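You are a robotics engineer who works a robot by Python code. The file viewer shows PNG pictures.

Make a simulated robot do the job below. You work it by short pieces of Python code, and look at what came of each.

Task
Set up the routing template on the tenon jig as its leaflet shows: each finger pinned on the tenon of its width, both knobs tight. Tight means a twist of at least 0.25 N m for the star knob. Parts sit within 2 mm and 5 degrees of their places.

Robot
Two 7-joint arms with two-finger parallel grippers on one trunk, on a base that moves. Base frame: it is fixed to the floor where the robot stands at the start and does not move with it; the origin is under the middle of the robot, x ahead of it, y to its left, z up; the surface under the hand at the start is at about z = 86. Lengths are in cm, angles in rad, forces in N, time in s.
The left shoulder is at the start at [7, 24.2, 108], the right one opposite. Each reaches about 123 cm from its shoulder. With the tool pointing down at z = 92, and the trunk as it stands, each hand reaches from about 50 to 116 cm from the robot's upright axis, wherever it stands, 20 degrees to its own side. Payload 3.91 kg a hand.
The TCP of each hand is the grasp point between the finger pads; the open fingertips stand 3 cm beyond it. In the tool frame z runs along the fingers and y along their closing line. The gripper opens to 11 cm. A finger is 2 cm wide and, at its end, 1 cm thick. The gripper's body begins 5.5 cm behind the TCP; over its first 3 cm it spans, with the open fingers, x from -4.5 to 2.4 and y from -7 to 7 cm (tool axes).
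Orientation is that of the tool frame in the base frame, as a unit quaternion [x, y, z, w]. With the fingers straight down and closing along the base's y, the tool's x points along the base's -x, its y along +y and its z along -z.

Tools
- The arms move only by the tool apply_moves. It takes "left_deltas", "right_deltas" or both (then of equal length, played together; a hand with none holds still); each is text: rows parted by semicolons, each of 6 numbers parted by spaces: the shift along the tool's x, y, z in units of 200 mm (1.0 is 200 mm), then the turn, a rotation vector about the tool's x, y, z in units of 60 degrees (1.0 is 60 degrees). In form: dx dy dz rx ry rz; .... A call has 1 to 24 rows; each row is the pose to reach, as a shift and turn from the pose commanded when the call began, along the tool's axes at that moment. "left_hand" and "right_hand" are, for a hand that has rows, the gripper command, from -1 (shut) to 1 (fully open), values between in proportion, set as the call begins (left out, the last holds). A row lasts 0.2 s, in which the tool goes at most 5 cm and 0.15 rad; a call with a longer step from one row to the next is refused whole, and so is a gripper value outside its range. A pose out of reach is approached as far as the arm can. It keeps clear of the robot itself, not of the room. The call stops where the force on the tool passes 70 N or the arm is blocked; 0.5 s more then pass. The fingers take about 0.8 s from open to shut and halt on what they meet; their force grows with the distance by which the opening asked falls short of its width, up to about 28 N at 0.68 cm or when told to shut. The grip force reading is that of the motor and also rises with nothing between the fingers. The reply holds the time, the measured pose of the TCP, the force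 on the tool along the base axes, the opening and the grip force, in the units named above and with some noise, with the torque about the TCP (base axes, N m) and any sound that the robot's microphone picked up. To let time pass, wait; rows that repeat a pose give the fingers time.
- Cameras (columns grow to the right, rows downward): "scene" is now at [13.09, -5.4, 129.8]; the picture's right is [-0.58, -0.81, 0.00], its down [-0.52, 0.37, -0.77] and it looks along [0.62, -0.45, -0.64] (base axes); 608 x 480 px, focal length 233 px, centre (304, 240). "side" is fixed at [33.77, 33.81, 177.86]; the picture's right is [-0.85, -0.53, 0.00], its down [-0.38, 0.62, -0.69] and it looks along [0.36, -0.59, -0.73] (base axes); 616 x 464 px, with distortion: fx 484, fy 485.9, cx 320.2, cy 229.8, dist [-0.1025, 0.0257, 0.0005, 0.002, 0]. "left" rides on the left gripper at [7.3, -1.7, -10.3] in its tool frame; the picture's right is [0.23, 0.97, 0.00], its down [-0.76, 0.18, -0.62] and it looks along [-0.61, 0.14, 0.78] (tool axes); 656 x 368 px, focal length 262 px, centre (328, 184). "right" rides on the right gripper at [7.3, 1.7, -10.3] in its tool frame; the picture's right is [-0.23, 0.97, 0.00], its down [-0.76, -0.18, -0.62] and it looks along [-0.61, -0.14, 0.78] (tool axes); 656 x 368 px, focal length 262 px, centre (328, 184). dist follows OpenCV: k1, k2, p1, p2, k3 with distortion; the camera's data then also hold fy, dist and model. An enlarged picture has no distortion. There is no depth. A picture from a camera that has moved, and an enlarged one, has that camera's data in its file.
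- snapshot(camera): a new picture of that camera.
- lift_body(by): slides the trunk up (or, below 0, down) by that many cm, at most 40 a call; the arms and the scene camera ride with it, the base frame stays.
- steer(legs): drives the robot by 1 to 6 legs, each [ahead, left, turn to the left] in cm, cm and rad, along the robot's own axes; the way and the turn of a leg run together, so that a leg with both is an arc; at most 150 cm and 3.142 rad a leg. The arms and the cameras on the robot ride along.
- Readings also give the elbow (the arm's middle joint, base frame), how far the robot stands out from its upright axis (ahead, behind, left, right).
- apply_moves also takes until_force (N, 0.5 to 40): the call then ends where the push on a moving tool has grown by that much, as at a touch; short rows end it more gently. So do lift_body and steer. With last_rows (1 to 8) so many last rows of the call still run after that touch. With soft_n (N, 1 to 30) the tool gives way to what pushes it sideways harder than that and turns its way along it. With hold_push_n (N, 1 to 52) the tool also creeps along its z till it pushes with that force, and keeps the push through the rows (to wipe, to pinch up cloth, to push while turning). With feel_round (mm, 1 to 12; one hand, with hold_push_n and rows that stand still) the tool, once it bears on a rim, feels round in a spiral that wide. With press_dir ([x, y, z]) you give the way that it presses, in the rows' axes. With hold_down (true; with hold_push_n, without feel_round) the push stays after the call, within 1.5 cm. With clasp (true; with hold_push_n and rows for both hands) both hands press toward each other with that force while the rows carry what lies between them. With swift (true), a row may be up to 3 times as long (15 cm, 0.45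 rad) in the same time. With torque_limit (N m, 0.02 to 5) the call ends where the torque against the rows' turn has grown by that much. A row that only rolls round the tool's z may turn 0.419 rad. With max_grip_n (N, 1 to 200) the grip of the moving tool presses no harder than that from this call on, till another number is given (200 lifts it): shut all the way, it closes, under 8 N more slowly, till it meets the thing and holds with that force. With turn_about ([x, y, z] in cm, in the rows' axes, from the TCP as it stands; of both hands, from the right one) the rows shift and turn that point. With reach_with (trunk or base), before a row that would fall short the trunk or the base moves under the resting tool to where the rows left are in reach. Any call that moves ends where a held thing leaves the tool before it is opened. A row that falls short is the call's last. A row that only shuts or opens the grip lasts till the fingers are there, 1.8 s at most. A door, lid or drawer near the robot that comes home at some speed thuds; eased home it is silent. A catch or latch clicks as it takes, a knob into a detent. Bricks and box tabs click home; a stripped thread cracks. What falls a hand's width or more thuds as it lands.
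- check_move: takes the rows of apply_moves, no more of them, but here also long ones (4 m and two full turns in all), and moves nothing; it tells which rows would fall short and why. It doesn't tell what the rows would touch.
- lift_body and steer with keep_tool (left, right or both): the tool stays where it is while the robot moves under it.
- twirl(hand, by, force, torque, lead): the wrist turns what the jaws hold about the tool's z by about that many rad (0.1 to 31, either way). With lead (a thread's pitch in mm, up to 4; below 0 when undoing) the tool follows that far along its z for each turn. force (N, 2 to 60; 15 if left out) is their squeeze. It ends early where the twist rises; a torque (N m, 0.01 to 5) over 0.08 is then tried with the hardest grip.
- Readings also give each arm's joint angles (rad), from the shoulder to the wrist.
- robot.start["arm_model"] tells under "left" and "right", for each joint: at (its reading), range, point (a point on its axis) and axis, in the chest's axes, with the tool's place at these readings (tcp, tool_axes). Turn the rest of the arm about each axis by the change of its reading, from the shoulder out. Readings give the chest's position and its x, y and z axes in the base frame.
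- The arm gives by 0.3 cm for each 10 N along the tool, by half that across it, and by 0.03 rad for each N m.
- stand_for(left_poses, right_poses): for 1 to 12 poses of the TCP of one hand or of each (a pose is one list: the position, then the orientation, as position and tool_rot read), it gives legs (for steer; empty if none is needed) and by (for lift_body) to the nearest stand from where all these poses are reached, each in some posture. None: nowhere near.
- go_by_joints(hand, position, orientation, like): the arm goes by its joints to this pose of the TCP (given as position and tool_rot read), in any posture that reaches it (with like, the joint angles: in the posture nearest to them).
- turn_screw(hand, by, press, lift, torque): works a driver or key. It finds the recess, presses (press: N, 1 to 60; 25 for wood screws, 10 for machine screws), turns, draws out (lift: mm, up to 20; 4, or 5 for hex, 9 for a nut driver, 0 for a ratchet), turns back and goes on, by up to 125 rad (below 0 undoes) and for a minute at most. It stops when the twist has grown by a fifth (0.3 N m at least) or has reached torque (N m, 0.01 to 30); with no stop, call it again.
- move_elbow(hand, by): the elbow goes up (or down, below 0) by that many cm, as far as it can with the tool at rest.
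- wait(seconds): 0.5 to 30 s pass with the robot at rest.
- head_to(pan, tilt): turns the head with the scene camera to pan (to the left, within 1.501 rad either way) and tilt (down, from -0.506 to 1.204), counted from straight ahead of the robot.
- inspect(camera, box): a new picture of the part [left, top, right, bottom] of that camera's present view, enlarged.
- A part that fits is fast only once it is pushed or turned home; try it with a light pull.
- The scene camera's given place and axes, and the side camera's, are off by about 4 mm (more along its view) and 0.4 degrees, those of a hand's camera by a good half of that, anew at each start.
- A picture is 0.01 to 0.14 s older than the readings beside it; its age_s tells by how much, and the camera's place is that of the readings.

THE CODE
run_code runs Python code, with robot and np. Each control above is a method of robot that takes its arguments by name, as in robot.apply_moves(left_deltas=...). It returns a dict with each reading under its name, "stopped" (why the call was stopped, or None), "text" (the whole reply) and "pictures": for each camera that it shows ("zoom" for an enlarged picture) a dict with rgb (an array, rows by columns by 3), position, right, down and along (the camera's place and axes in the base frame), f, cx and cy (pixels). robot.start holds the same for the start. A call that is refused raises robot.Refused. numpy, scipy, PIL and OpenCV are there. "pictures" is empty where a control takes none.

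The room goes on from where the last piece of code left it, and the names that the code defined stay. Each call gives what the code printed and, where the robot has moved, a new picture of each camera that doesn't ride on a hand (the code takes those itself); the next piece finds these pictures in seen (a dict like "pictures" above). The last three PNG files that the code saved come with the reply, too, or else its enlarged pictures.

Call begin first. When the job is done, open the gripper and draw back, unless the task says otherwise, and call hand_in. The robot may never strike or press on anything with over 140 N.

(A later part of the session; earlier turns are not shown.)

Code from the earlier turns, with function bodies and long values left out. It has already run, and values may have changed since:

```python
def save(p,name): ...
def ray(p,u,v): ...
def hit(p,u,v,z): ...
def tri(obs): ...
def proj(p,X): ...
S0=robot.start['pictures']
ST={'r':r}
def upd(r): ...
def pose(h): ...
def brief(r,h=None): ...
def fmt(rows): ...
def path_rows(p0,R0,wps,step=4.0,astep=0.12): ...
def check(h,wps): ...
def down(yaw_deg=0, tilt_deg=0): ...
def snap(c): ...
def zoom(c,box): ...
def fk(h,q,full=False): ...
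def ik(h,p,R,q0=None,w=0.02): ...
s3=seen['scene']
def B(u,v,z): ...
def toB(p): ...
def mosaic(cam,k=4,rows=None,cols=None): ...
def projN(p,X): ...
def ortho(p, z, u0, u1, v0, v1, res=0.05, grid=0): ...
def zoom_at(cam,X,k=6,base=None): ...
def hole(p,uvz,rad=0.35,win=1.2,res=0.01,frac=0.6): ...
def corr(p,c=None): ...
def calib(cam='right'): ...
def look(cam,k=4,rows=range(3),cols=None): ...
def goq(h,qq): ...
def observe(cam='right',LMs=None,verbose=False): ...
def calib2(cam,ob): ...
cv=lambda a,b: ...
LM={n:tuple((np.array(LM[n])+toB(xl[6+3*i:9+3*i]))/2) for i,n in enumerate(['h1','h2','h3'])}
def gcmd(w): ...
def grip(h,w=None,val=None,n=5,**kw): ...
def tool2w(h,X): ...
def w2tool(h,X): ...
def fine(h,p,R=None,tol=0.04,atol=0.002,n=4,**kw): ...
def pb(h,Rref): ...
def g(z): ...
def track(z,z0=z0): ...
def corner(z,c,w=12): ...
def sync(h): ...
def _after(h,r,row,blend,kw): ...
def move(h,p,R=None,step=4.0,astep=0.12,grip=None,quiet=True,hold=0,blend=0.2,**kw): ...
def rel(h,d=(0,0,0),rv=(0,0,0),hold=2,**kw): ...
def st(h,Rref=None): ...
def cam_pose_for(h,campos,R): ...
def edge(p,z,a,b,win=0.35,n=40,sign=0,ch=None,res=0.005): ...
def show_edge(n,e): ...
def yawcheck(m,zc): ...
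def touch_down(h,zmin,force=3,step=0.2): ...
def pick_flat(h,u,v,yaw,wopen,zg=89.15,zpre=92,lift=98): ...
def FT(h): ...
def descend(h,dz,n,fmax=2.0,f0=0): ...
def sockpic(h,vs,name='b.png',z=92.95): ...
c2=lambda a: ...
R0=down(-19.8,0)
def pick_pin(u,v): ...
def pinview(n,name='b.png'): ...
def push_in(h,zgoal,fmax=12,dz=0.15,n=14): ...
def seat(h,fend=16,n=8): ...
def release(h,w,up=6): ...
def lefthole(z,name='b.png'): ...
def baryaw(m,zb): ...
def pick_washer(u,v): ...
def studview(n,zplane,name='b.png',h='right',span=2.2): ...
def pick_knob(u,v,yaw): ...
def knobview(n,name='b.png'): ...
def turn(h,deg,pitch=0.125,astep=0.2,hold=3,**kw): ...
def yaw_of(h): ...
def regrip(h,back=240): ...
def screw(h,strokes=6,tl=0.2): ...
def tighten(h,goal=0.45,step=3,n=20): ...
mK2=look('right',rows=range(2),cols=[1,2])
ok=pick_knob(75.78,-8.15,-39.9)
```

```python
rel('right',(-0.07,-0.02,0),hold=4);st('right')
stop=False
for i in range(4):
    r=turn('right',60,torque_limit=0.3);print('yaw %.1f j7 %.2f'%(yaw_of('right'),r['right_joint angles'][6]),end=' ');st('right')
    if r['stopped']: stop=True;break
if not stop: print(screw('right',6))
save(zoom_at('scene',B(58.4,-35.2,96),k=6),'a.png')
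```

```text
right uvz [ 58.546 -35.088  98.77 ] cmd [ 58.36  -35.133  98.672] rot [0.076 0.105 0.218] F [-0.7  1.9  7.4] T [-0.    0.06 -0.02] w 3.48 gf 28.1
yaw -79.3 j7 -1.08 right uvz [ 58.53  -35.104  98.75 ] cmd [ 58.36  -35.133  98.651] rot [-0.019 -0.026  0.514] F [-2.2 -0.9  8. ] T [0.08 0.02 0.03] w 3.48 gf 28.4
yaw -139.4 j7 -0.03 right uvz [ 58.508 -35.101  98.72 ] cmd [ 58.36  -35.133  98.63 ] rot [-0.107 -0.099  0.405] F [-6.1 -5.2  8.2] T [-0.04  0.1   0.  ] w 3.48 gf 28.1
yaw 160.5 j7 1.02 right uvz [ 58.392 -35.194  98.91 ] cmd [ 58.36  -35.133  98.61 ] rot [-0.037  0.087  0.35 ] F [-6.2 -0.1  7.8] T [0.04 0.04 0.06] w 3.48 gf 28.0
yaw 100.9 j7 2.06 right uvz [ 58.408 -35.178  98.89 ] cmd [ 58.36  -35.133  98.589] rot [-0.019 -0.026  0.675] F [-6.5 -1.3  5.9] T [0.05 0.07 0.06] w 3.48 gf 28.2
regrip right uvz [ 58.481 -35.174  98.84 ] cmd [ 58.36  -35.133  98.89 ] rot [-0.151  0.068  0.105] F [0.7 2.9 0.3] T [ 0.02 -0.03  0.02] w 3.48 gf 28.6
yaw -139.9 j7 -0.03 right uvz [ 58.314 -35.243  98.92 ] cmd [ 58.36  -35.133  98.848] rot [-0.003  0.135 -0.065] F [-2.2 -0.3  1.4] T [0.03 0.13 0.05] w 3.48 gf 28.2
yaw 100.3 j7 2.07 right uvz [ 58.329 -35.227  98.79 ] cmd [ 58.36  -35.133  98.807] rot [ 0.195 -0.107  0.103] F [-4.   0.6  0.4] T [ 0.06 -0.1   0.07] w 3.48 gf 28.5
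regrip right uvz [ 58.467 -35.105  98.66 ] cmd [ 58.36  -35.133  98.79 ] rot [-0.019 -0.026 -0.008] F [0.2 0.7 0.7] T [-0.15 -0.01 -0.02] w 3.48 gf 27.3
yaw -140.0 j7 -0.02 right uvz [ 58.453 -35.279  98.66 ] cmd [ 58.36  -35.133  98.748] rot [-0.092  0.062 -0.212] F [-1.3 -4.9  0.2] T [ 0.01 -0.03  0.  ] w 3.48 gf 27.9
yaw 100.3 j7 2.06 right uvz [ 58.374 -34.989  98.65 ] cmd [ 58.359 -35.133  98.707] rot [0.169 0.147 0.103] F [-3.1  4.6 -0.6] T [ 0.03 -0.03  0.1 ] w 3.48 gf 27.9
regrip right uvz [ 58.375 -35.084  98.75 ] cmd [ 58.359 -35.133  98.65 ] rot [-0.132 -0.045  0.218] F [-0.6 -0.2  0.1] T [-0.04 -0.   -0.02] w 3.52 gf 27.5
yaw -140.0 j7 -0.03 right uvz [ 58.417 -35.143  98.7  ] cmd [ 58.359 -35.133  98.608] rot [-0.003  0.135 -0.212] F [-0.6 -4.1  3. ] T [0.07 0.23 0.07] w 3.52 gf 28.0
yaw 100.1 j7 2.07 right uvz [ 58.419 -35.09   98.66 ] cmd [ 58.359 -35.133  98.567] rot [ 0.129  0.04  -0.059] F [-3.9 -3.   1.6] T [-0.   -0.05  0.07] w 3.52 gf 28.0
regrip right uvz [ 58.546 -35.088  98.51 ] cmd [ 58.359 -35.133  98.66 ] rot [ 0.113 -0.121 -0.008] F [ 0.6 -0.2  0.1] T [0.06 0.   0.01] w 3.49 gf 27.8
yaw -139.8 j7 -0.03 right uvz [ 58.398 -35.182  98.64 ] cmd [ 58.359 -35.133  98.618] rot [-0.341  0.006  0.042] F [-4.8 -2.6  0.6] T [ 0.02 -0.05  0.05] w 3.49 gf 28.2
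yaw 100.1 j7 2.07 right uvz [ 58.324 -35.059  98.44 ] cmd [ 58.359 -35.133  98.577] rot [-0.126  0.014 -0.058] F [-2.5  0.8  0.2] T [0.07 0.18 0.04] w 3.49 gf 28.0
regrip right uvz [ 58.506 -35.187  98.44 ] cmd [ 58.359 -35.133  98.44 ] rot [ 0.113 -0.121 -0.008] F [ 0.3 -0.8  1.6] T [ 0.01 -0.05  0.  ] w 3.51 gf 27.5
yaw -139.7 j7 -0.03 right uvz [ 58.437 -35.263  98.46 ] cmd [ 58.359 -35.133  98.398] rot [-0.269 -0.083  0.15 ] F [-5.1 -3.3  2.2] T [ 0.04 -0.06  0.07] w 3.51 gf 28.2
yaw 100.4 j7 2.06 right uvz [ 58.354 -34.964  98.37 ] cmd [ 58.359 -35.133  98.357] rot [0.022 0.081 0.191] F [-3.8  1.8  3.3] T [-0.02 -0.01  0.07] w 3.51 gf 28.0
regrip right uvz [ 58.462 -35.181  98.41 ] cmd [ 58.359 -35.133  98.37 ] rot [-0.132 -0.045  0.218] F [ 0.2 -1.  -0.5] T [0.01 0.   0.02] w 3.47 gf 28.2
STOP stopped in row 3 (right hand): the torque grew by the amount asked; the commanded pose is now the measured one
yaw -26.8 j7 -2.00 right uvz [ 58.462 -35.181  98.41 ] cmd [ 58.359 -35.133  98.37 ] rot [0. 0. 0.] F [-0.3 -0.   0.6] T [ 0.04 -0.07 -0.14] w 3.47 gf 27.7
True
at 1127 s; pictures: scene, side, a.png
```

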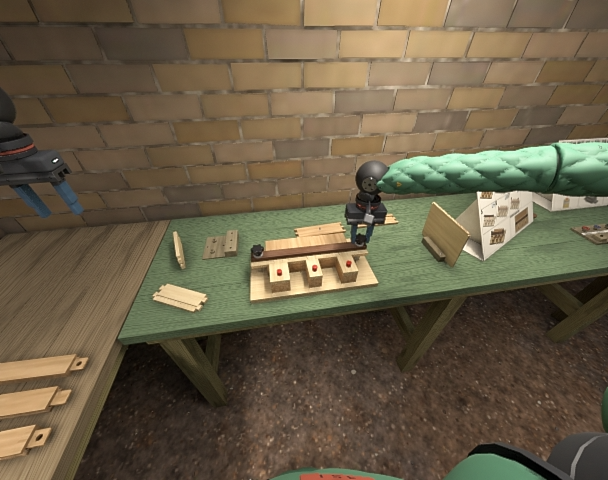

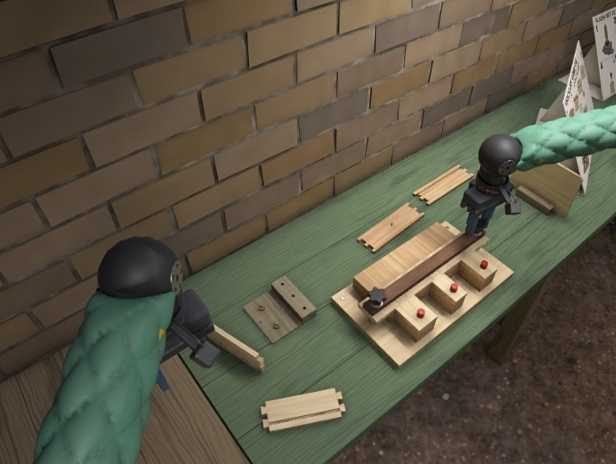

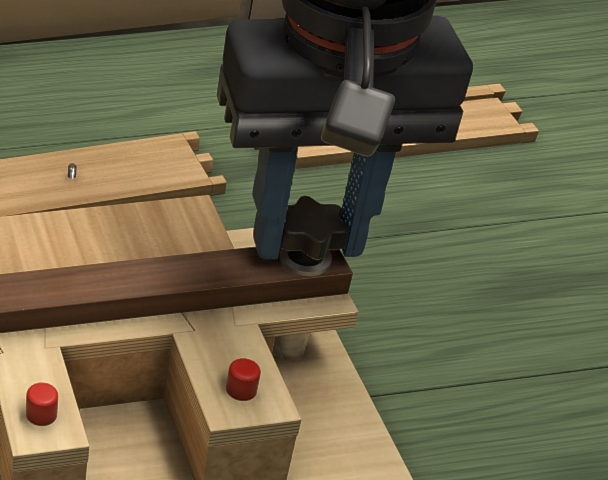

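```python
tighten('right',0.42,5,44)
r=upd(robot.wait(seconds=1));st('right');print(r['right_joint angles'])
```

```text
yaw -31.5 Tz 0.09 F [-0.2 -3.1  1.8] w 3.47 gf 27.4
yaw -36.3 Tz 0.12 F [-0.2 -0.6  0.2] w 3.47 gf 27.4
yaw -41.5 Tz 0.12 F [-3.6 -0.3  0.4] w 3.47 gf 27.6
yaw -46.3 Tz 0.09 F [-0.3 -0.9  0.5] w 3.47 gf 28.3
yaw -51.4 Tz 0.16 F [-0.  -0.5  0. ] w 3.47 gf 28.1
yaw -56.5 Tz 0.09 F [-0.2 -0.8  3.3] w 3.47 gf 27.7
yaw -60.0 Tz 0.93 F [ 0.6 -1.9 -0.1] w 3.53 gf 28.0
right uvz [ 58.455 -35.194  98.4  ] cmd [ 58.359 -35.133  98.358] rot [-0.066  0.248  1.721] F [-0.2 -0.8  0.5] T [-0.03 -0.02  0.85] w 3.53 gf 28.3
[1.787, 0.986, -1.946, 2.044, -1.557, 1.342, -1.421]
at 1137 s; pictures: scene, side
```

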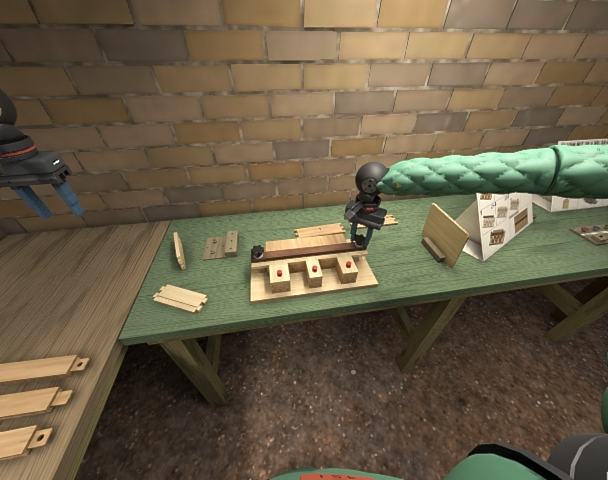

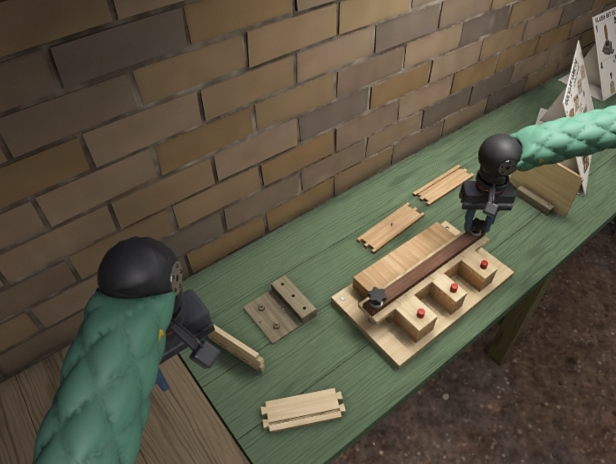

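```python
grip('right',w=5.4,n=5);st('right')
rel('right',(0,0,3),step=1);rel('right',(0,0,6),step=2.5)
move('right',B(50,-34,108),R0,grip=1)
Rv=down(-19.8,55)
ims=[]
for n,vv in [('R',-35.2),('L',-2.7)]:
    tp=cam_pose_for('right',B(32,vv,99.5),Rv);print(toB(tp))
    c=check('right',[(tp+B(0,0,5),Rv),(tp,Rv)])
```

```text
right uvz [ 58.458 -35.171  98.39 ] cmd [ 58.359 -35.133  98.358] rot [-0.066  0.248  0.229] F [ 0.4 -0.3 -0.5] T [ 0.    0.02 -0.01] w 5.39 gf 0.0
[ 44.606 -37.032  99.572]
right hand would fall short: row 1, 2 (row 1: joint 4 at its end (1 is at the shoulder); short by 2.8 cm and 0.384 rad; the last pose is in reach with the trunk moved by 10.0 cm; with reach_with the robot looks for a place from which the rows are in reach)
[44.606 -4.532 99.572]
every row is in reach
at 1143 s; pictures: scene, side
```

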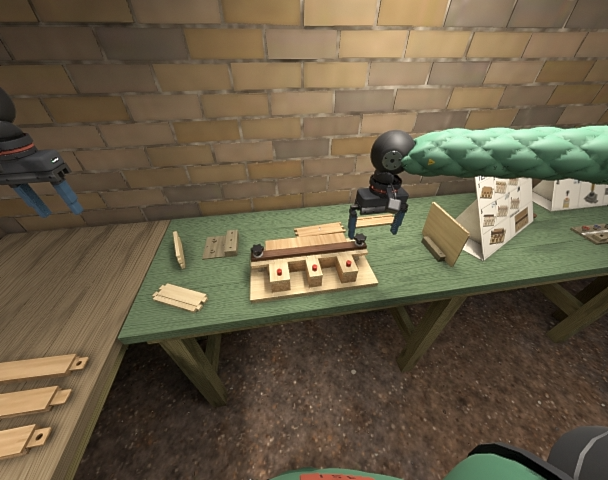

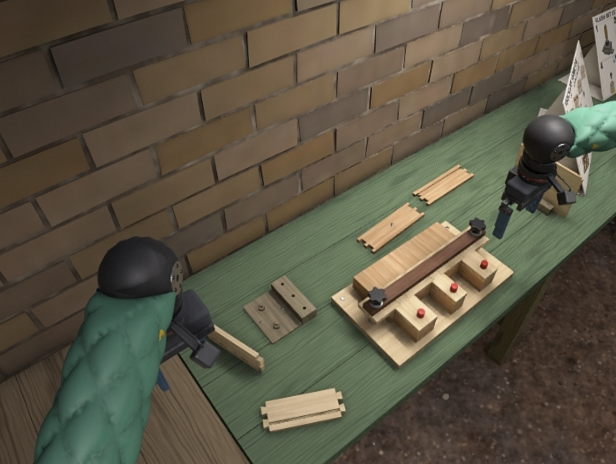

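```python
Rv=down(-19.8,55)
tp=cam_pose_for('right',B(32,-10,100.5),Rv)
c=check('right',[(B(50,-12,108),down(-19.8,20)),(tp+B(0,0,4),Rv),(tp,Rv)])
if 'every row' in c['text']:
    move('right',B(50,-12,108),down(-19.8,20));move('right',tp+B(0,0,4),Rv,step=2.5);move('right',tp,Rv,step=2,hold=2)
    upd(robot.wait(seconds=0.5))
    def up(p): return (255*(p['rgb'][::-1,::-1]/255.)**0.75).astype(np.uint8)
    a=up(zoom_at('right',B(58.7,-2.7,94.5),k=6));b=up(zoom_at('right',B(58.4,-35.2,94.5),k=6))
    save(np.hstack([a,b]),'a.png')
    save(np.hstack([up(zoom_at('right',B(*LM[n][:2],93),k=6))[:,100:556] for n in('h1','h2','h3')]),'b.png')
    save(snap('right')['rgb'][::-1,::-1].copy(),'c.png')
```

```text
right hand would fall short: row 2, 3 (row 2: joint 4 at its end (1 is at the shoulder); short by 1.3 cm and 0.122 rad; the last pose is in reach with the trunk moved by 5.0 cm; with reach_with the robot looks for a place from which the rows are in reach)
at 1143 s; pictures: scene, side
```

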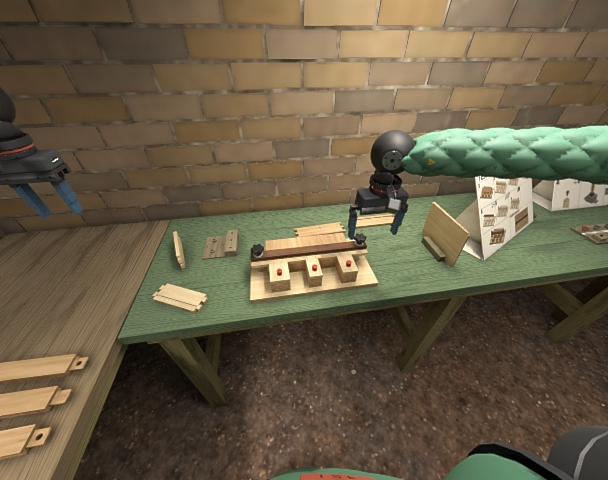

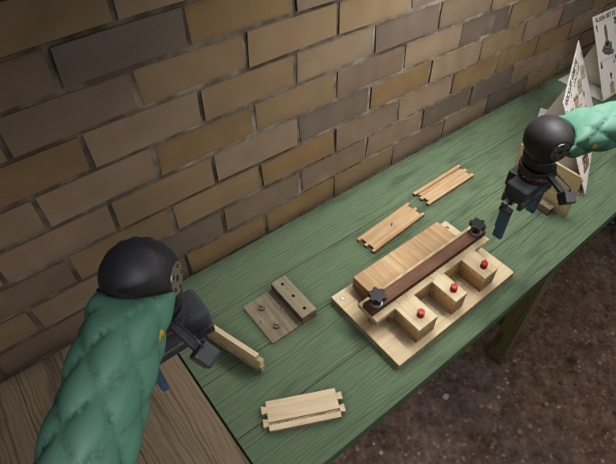

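```python
r=upd(robot.lift_body(by=8));sync('left');sync('right')
tp=cam_pose_for('right',B(33,-10,100.5),Rv)
c=check('right',[(B(50,-12,108),down(-19.8,20)),(tp+B(0,0,4),Rv),(tp,Rv)])
def up(p): return (255*(p['rgb'][::-1,::-1]/255.)**0.75).astype(np.uint8)
if 'every row' in c['text']:
    move('right',B(50,-12,108),down(-19.8,20));move('right',tp+B(0,0,4),Rv,step=2.5);move('right',tp,Rv,step=2,hold=2)
    upd(robot.wait(seconds=0.5))
    a=up(zoom_at('right',B(58.7,-2.7,94.5),k=6));b=up(zoom_at('right',B(58.4,-35.2,94.5),k=6))
    save(np.hstack([a,b]),'a.png')
    save(np.hstack([up(zoom_at('right',B(*LM[n][:2],93),k=6))[:,100:556] for n in('h1','h2','h3')]),'b.png')
    save(snap('right')['rgb'][::-1,::-1].copy(),'c.png')
```

```text
every row is in reach
at 1151 s; pictures: scene, side, a.png, b.png, c.png
```

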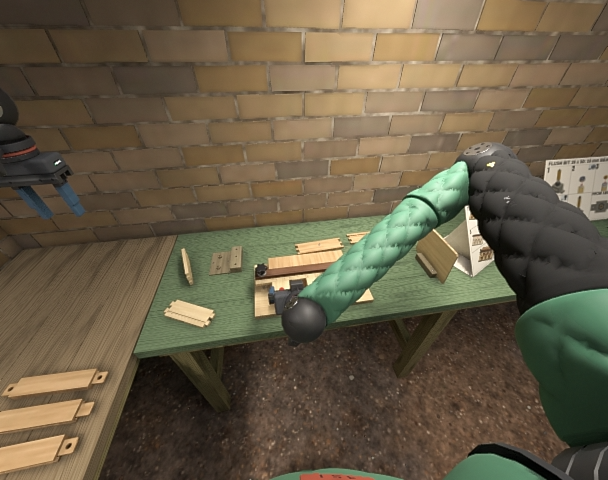

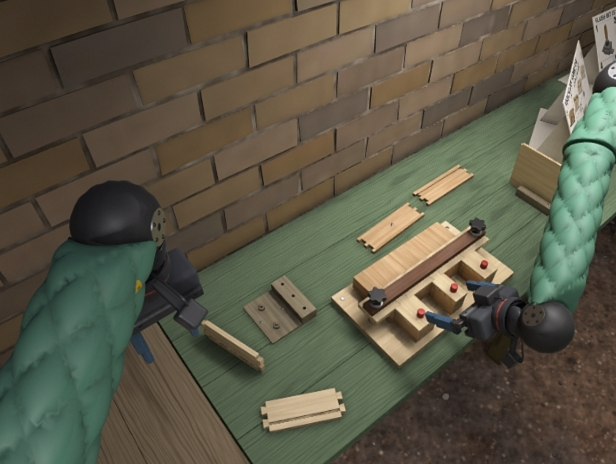

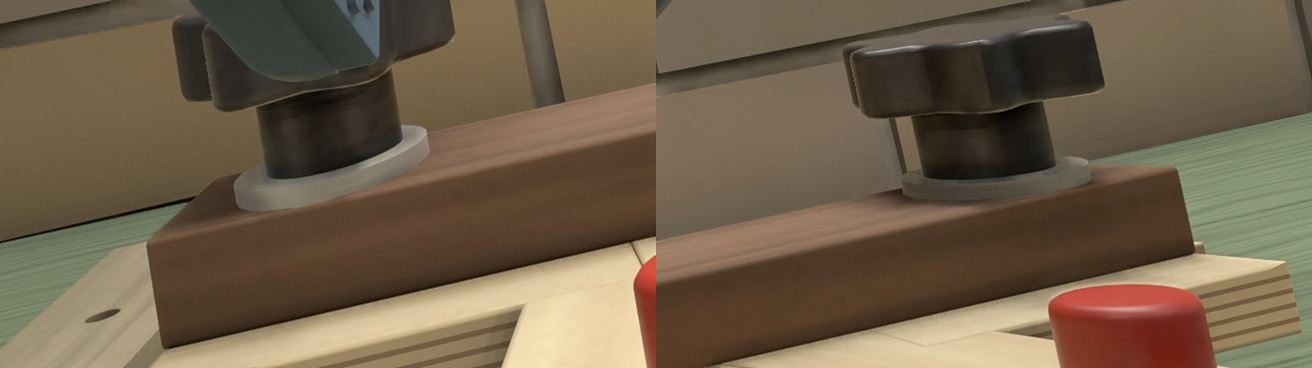

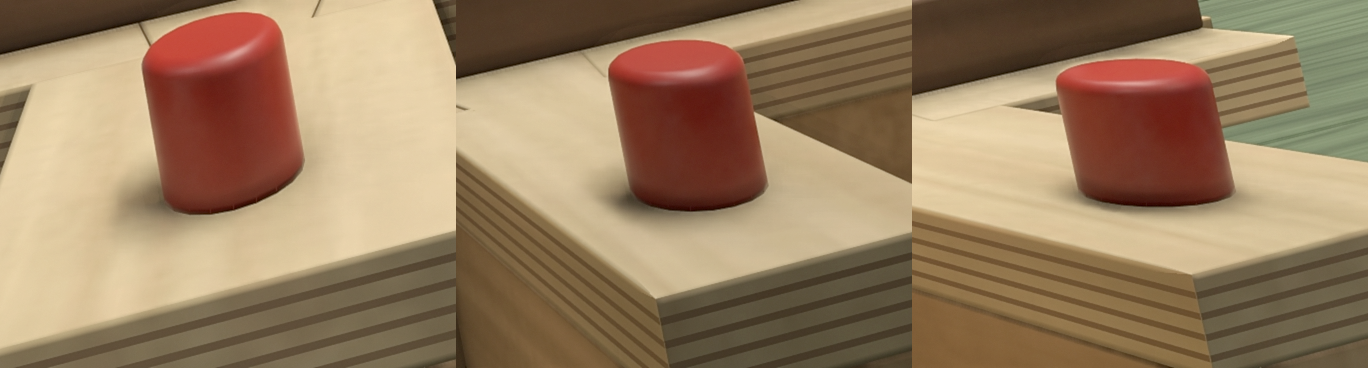

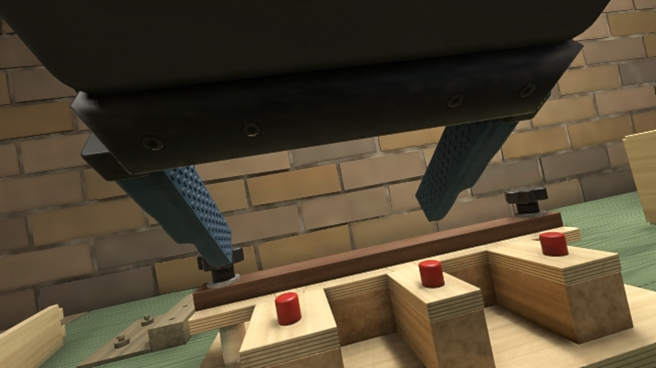

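```python
move('right',tp+B(0,0,6),Rv,step=2.5)
move('right',B(50,-12,110),down(-19.8,15))
move('right',B(53,-20.5,122),down(-19.8,-5),hold=2)
m=look('right',rows=range(2))
save(ortho(m,92.97,44,72,-41,3,0.04),'a.png')
move('right',B(58.7,-2.7,108),R0,hold=2,grip=gcmd(5.4))
mk=look('right',rows=range(2),cols=[1,2])
save((255*(ortho(mk,97.2,55.7,61.7,-5.7,0.3,0.01,1)/255.)**0.7).astype(np.uint8),'b.png')
```

```text
at 1158 s; pictures: scene, side, a.png, b.png
```

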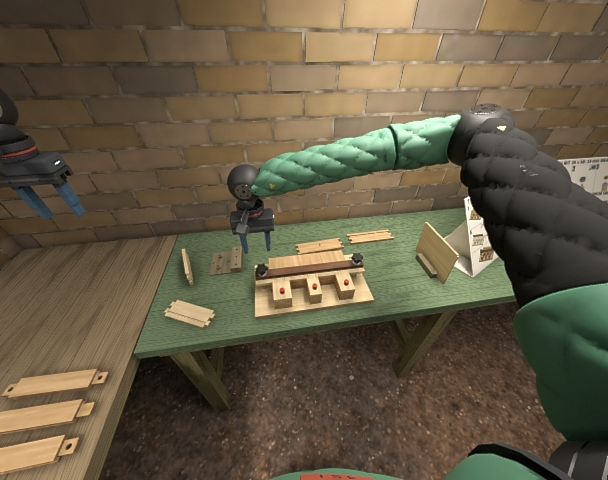

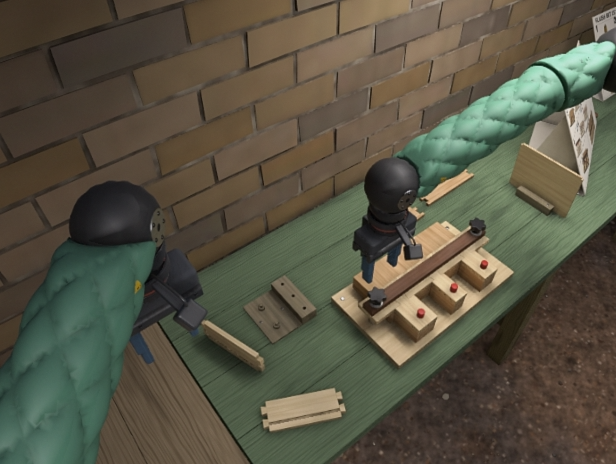

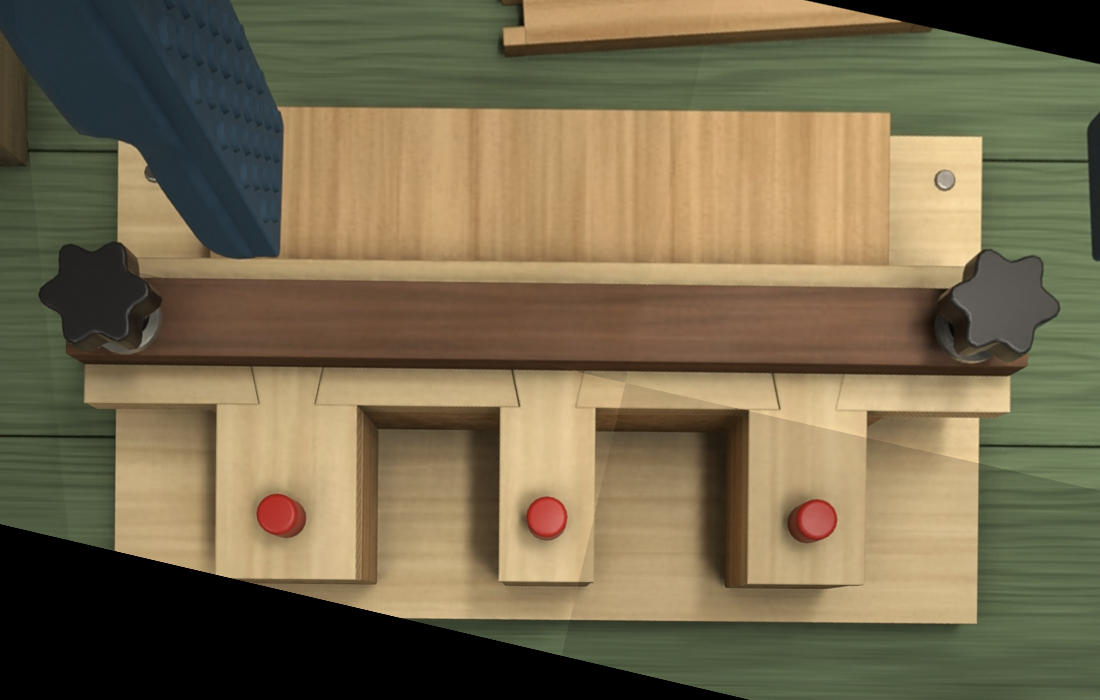

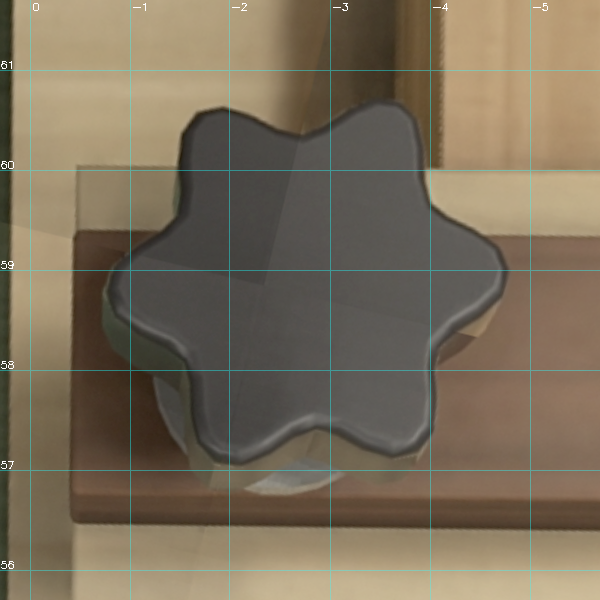

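```python
Rk=down(-47.0,0)
move('right',B(58.78,-2.71,102),Rk,step=2,hold=2)
r=touch_down('right',98.4,step=0.25)
if not r['stopped']:
    grip('right',w=4.2,n=3);grip('right',val=-1,n=6);upd(robot.wait(seconds=0.5));st('right')
    tighten('right',0.4,1,10)
    r=upd(robot.wait(seconds=1));st('right')
```

```text
no touch right uvz [58.87  -2.753 98.47 ] cmd [58.811 -2.676 98.4  ] rot [-0.078  0.19  -0.023] F [-0.3  0.2 -0.9] T [-0.01  0.01  0.  ] w 5.38 gf 0.1
right uvz [58.854 -2.769 98.42 ] cmd [58.811 -2.676 98.4  ] rot [-0.209 -0.03  -0.023] F [-0.9  0.1  0.5] T [ 0.02 -0.07  0.02] w 3.51 gf 28.7
yaw -47.2 Tz 0.46 F [ 0.6 -0.9 -3. ] w 3.51 gf 27.9
right uvz [58.854 -2.769 98.42 ] cmd [58.811 -2.676 98.4  ] rot [ 0.02  -0.047  0.826] F [ 0.4 -0.6 -3.4] T [-0.01 -0.08  0.47] w 3.51 gf 28.2
at 1168 s; pictures: scene, side
```

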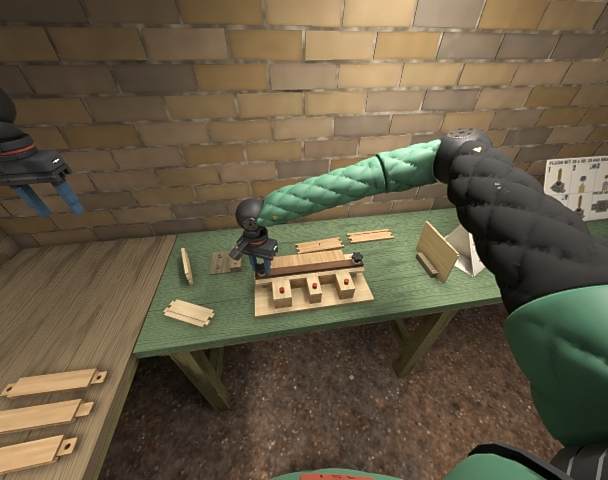

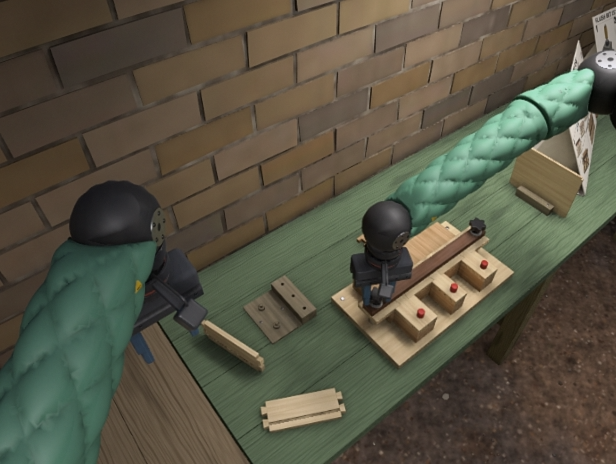

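```python
grip('right',w=5.6,n=5)
rel('right',(0,0,3),step=1);rel('right',(0,0,8),step=2.5)
move('right',B(45,-35,125),down(-60,0),grip=1)
move('left',B(55,45,128),down(-19.8,0),grip=1)
r=upd(robot.wait(seconds=2));brief(r)
now=snap('side')
save(np.hstack([S0['side']['rgb'],now['rgb']]),'a.png')
save(zoom_at('scene',B(57,-19,93),k=3),'b.png')
save(zoom_at('side',B(57,-19,92),k=3),'c.png')
```

```text
left p [66.81, 24.5, 127.98] q [0.173, 0.985, 0.0, 0.003] F [0.4, 0.0, -0.5] T [0.0, 0.0, -0.03] w 10.96 gf 0.0 J [2.157, 1.384, -1.906, 1.976, -1.386, 1.744, -2.536]
right p [31.06, -47.82, 125.01] q [0.501, 0.866, 0.001, 0.0] F [0.2, 0.4, -0.3] T [0.01, -0.01, -0.02] w 11.01 gf 0.0 J [2.03, 1.145, -1.784, 2.313, -1.299, 1.593, -1.304]
at 1179 s; pictures: scene, side, a.png, b.png, c.png
```

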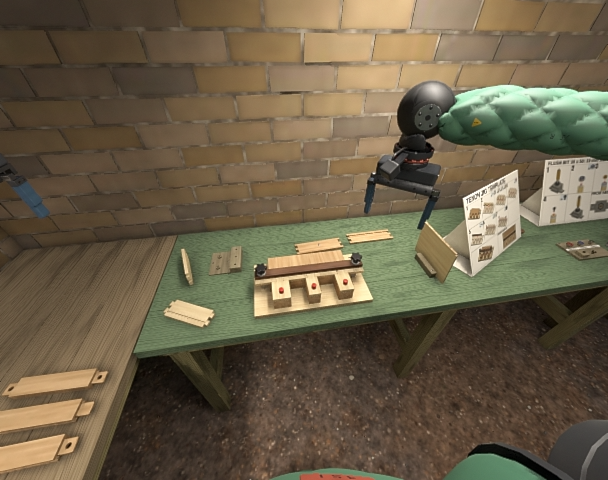

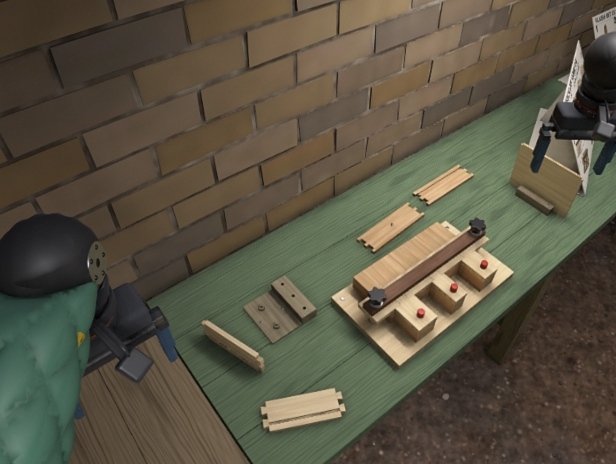

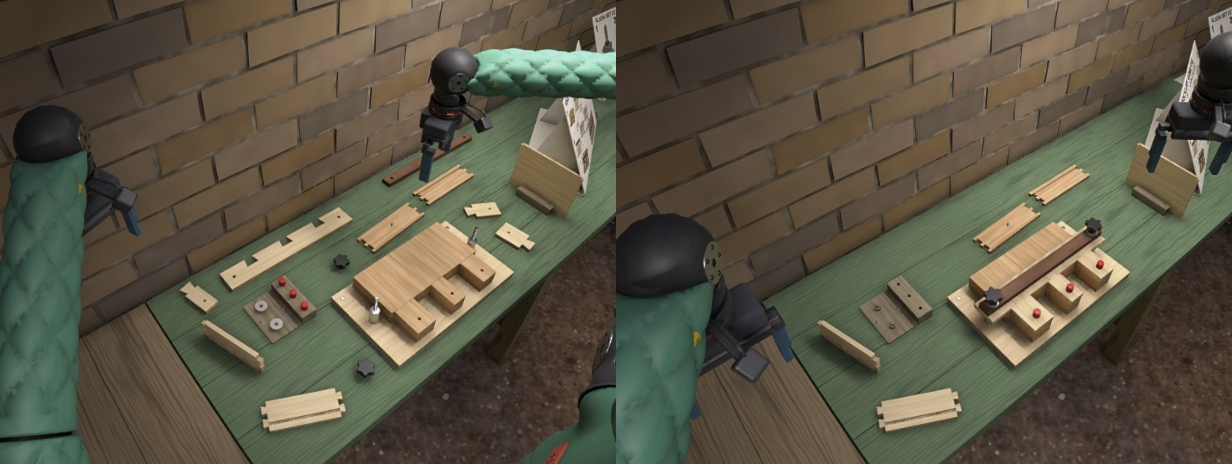

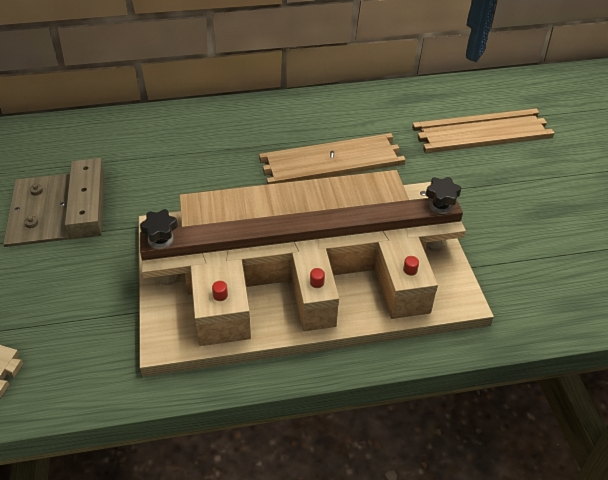

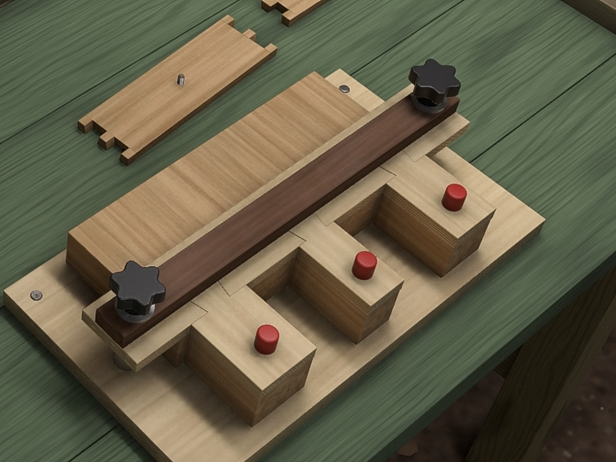

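```python
r=upd(robot.head_to(pan=1.45,tilt=0.85));print(toB(r['left_elbow']))
save(s3,'a.png')
```

```text
[ 11.964  70.369 137.91 ]
at 1181 s; pictures: scene, side, a.png
```

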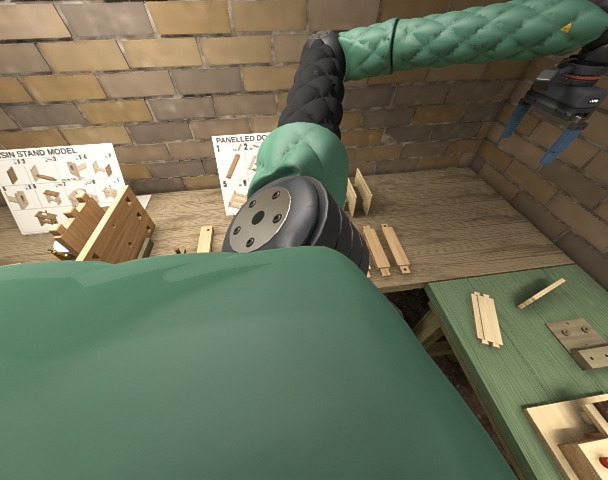

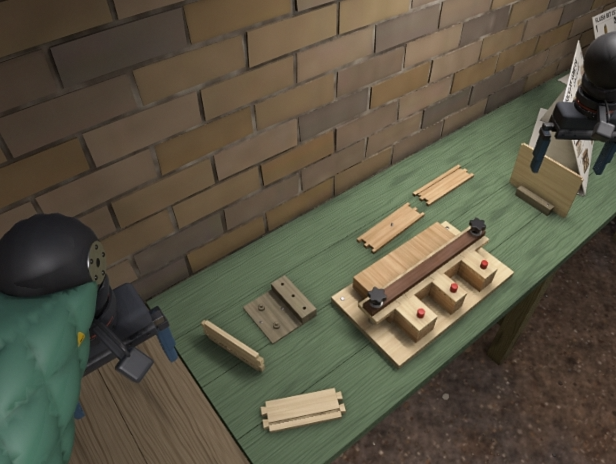

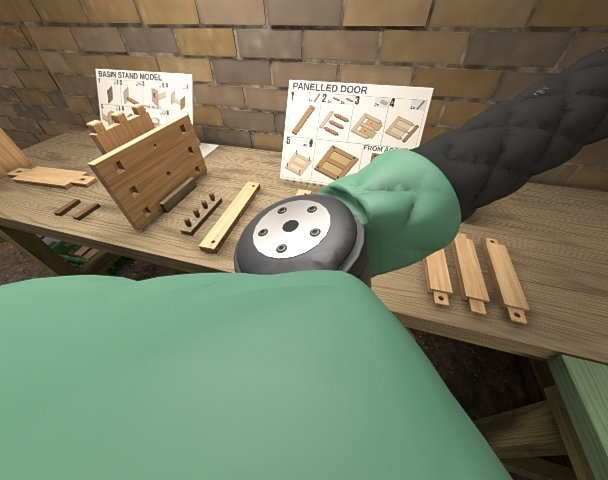

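Request:
hand_in()

```text
Handed in.
```

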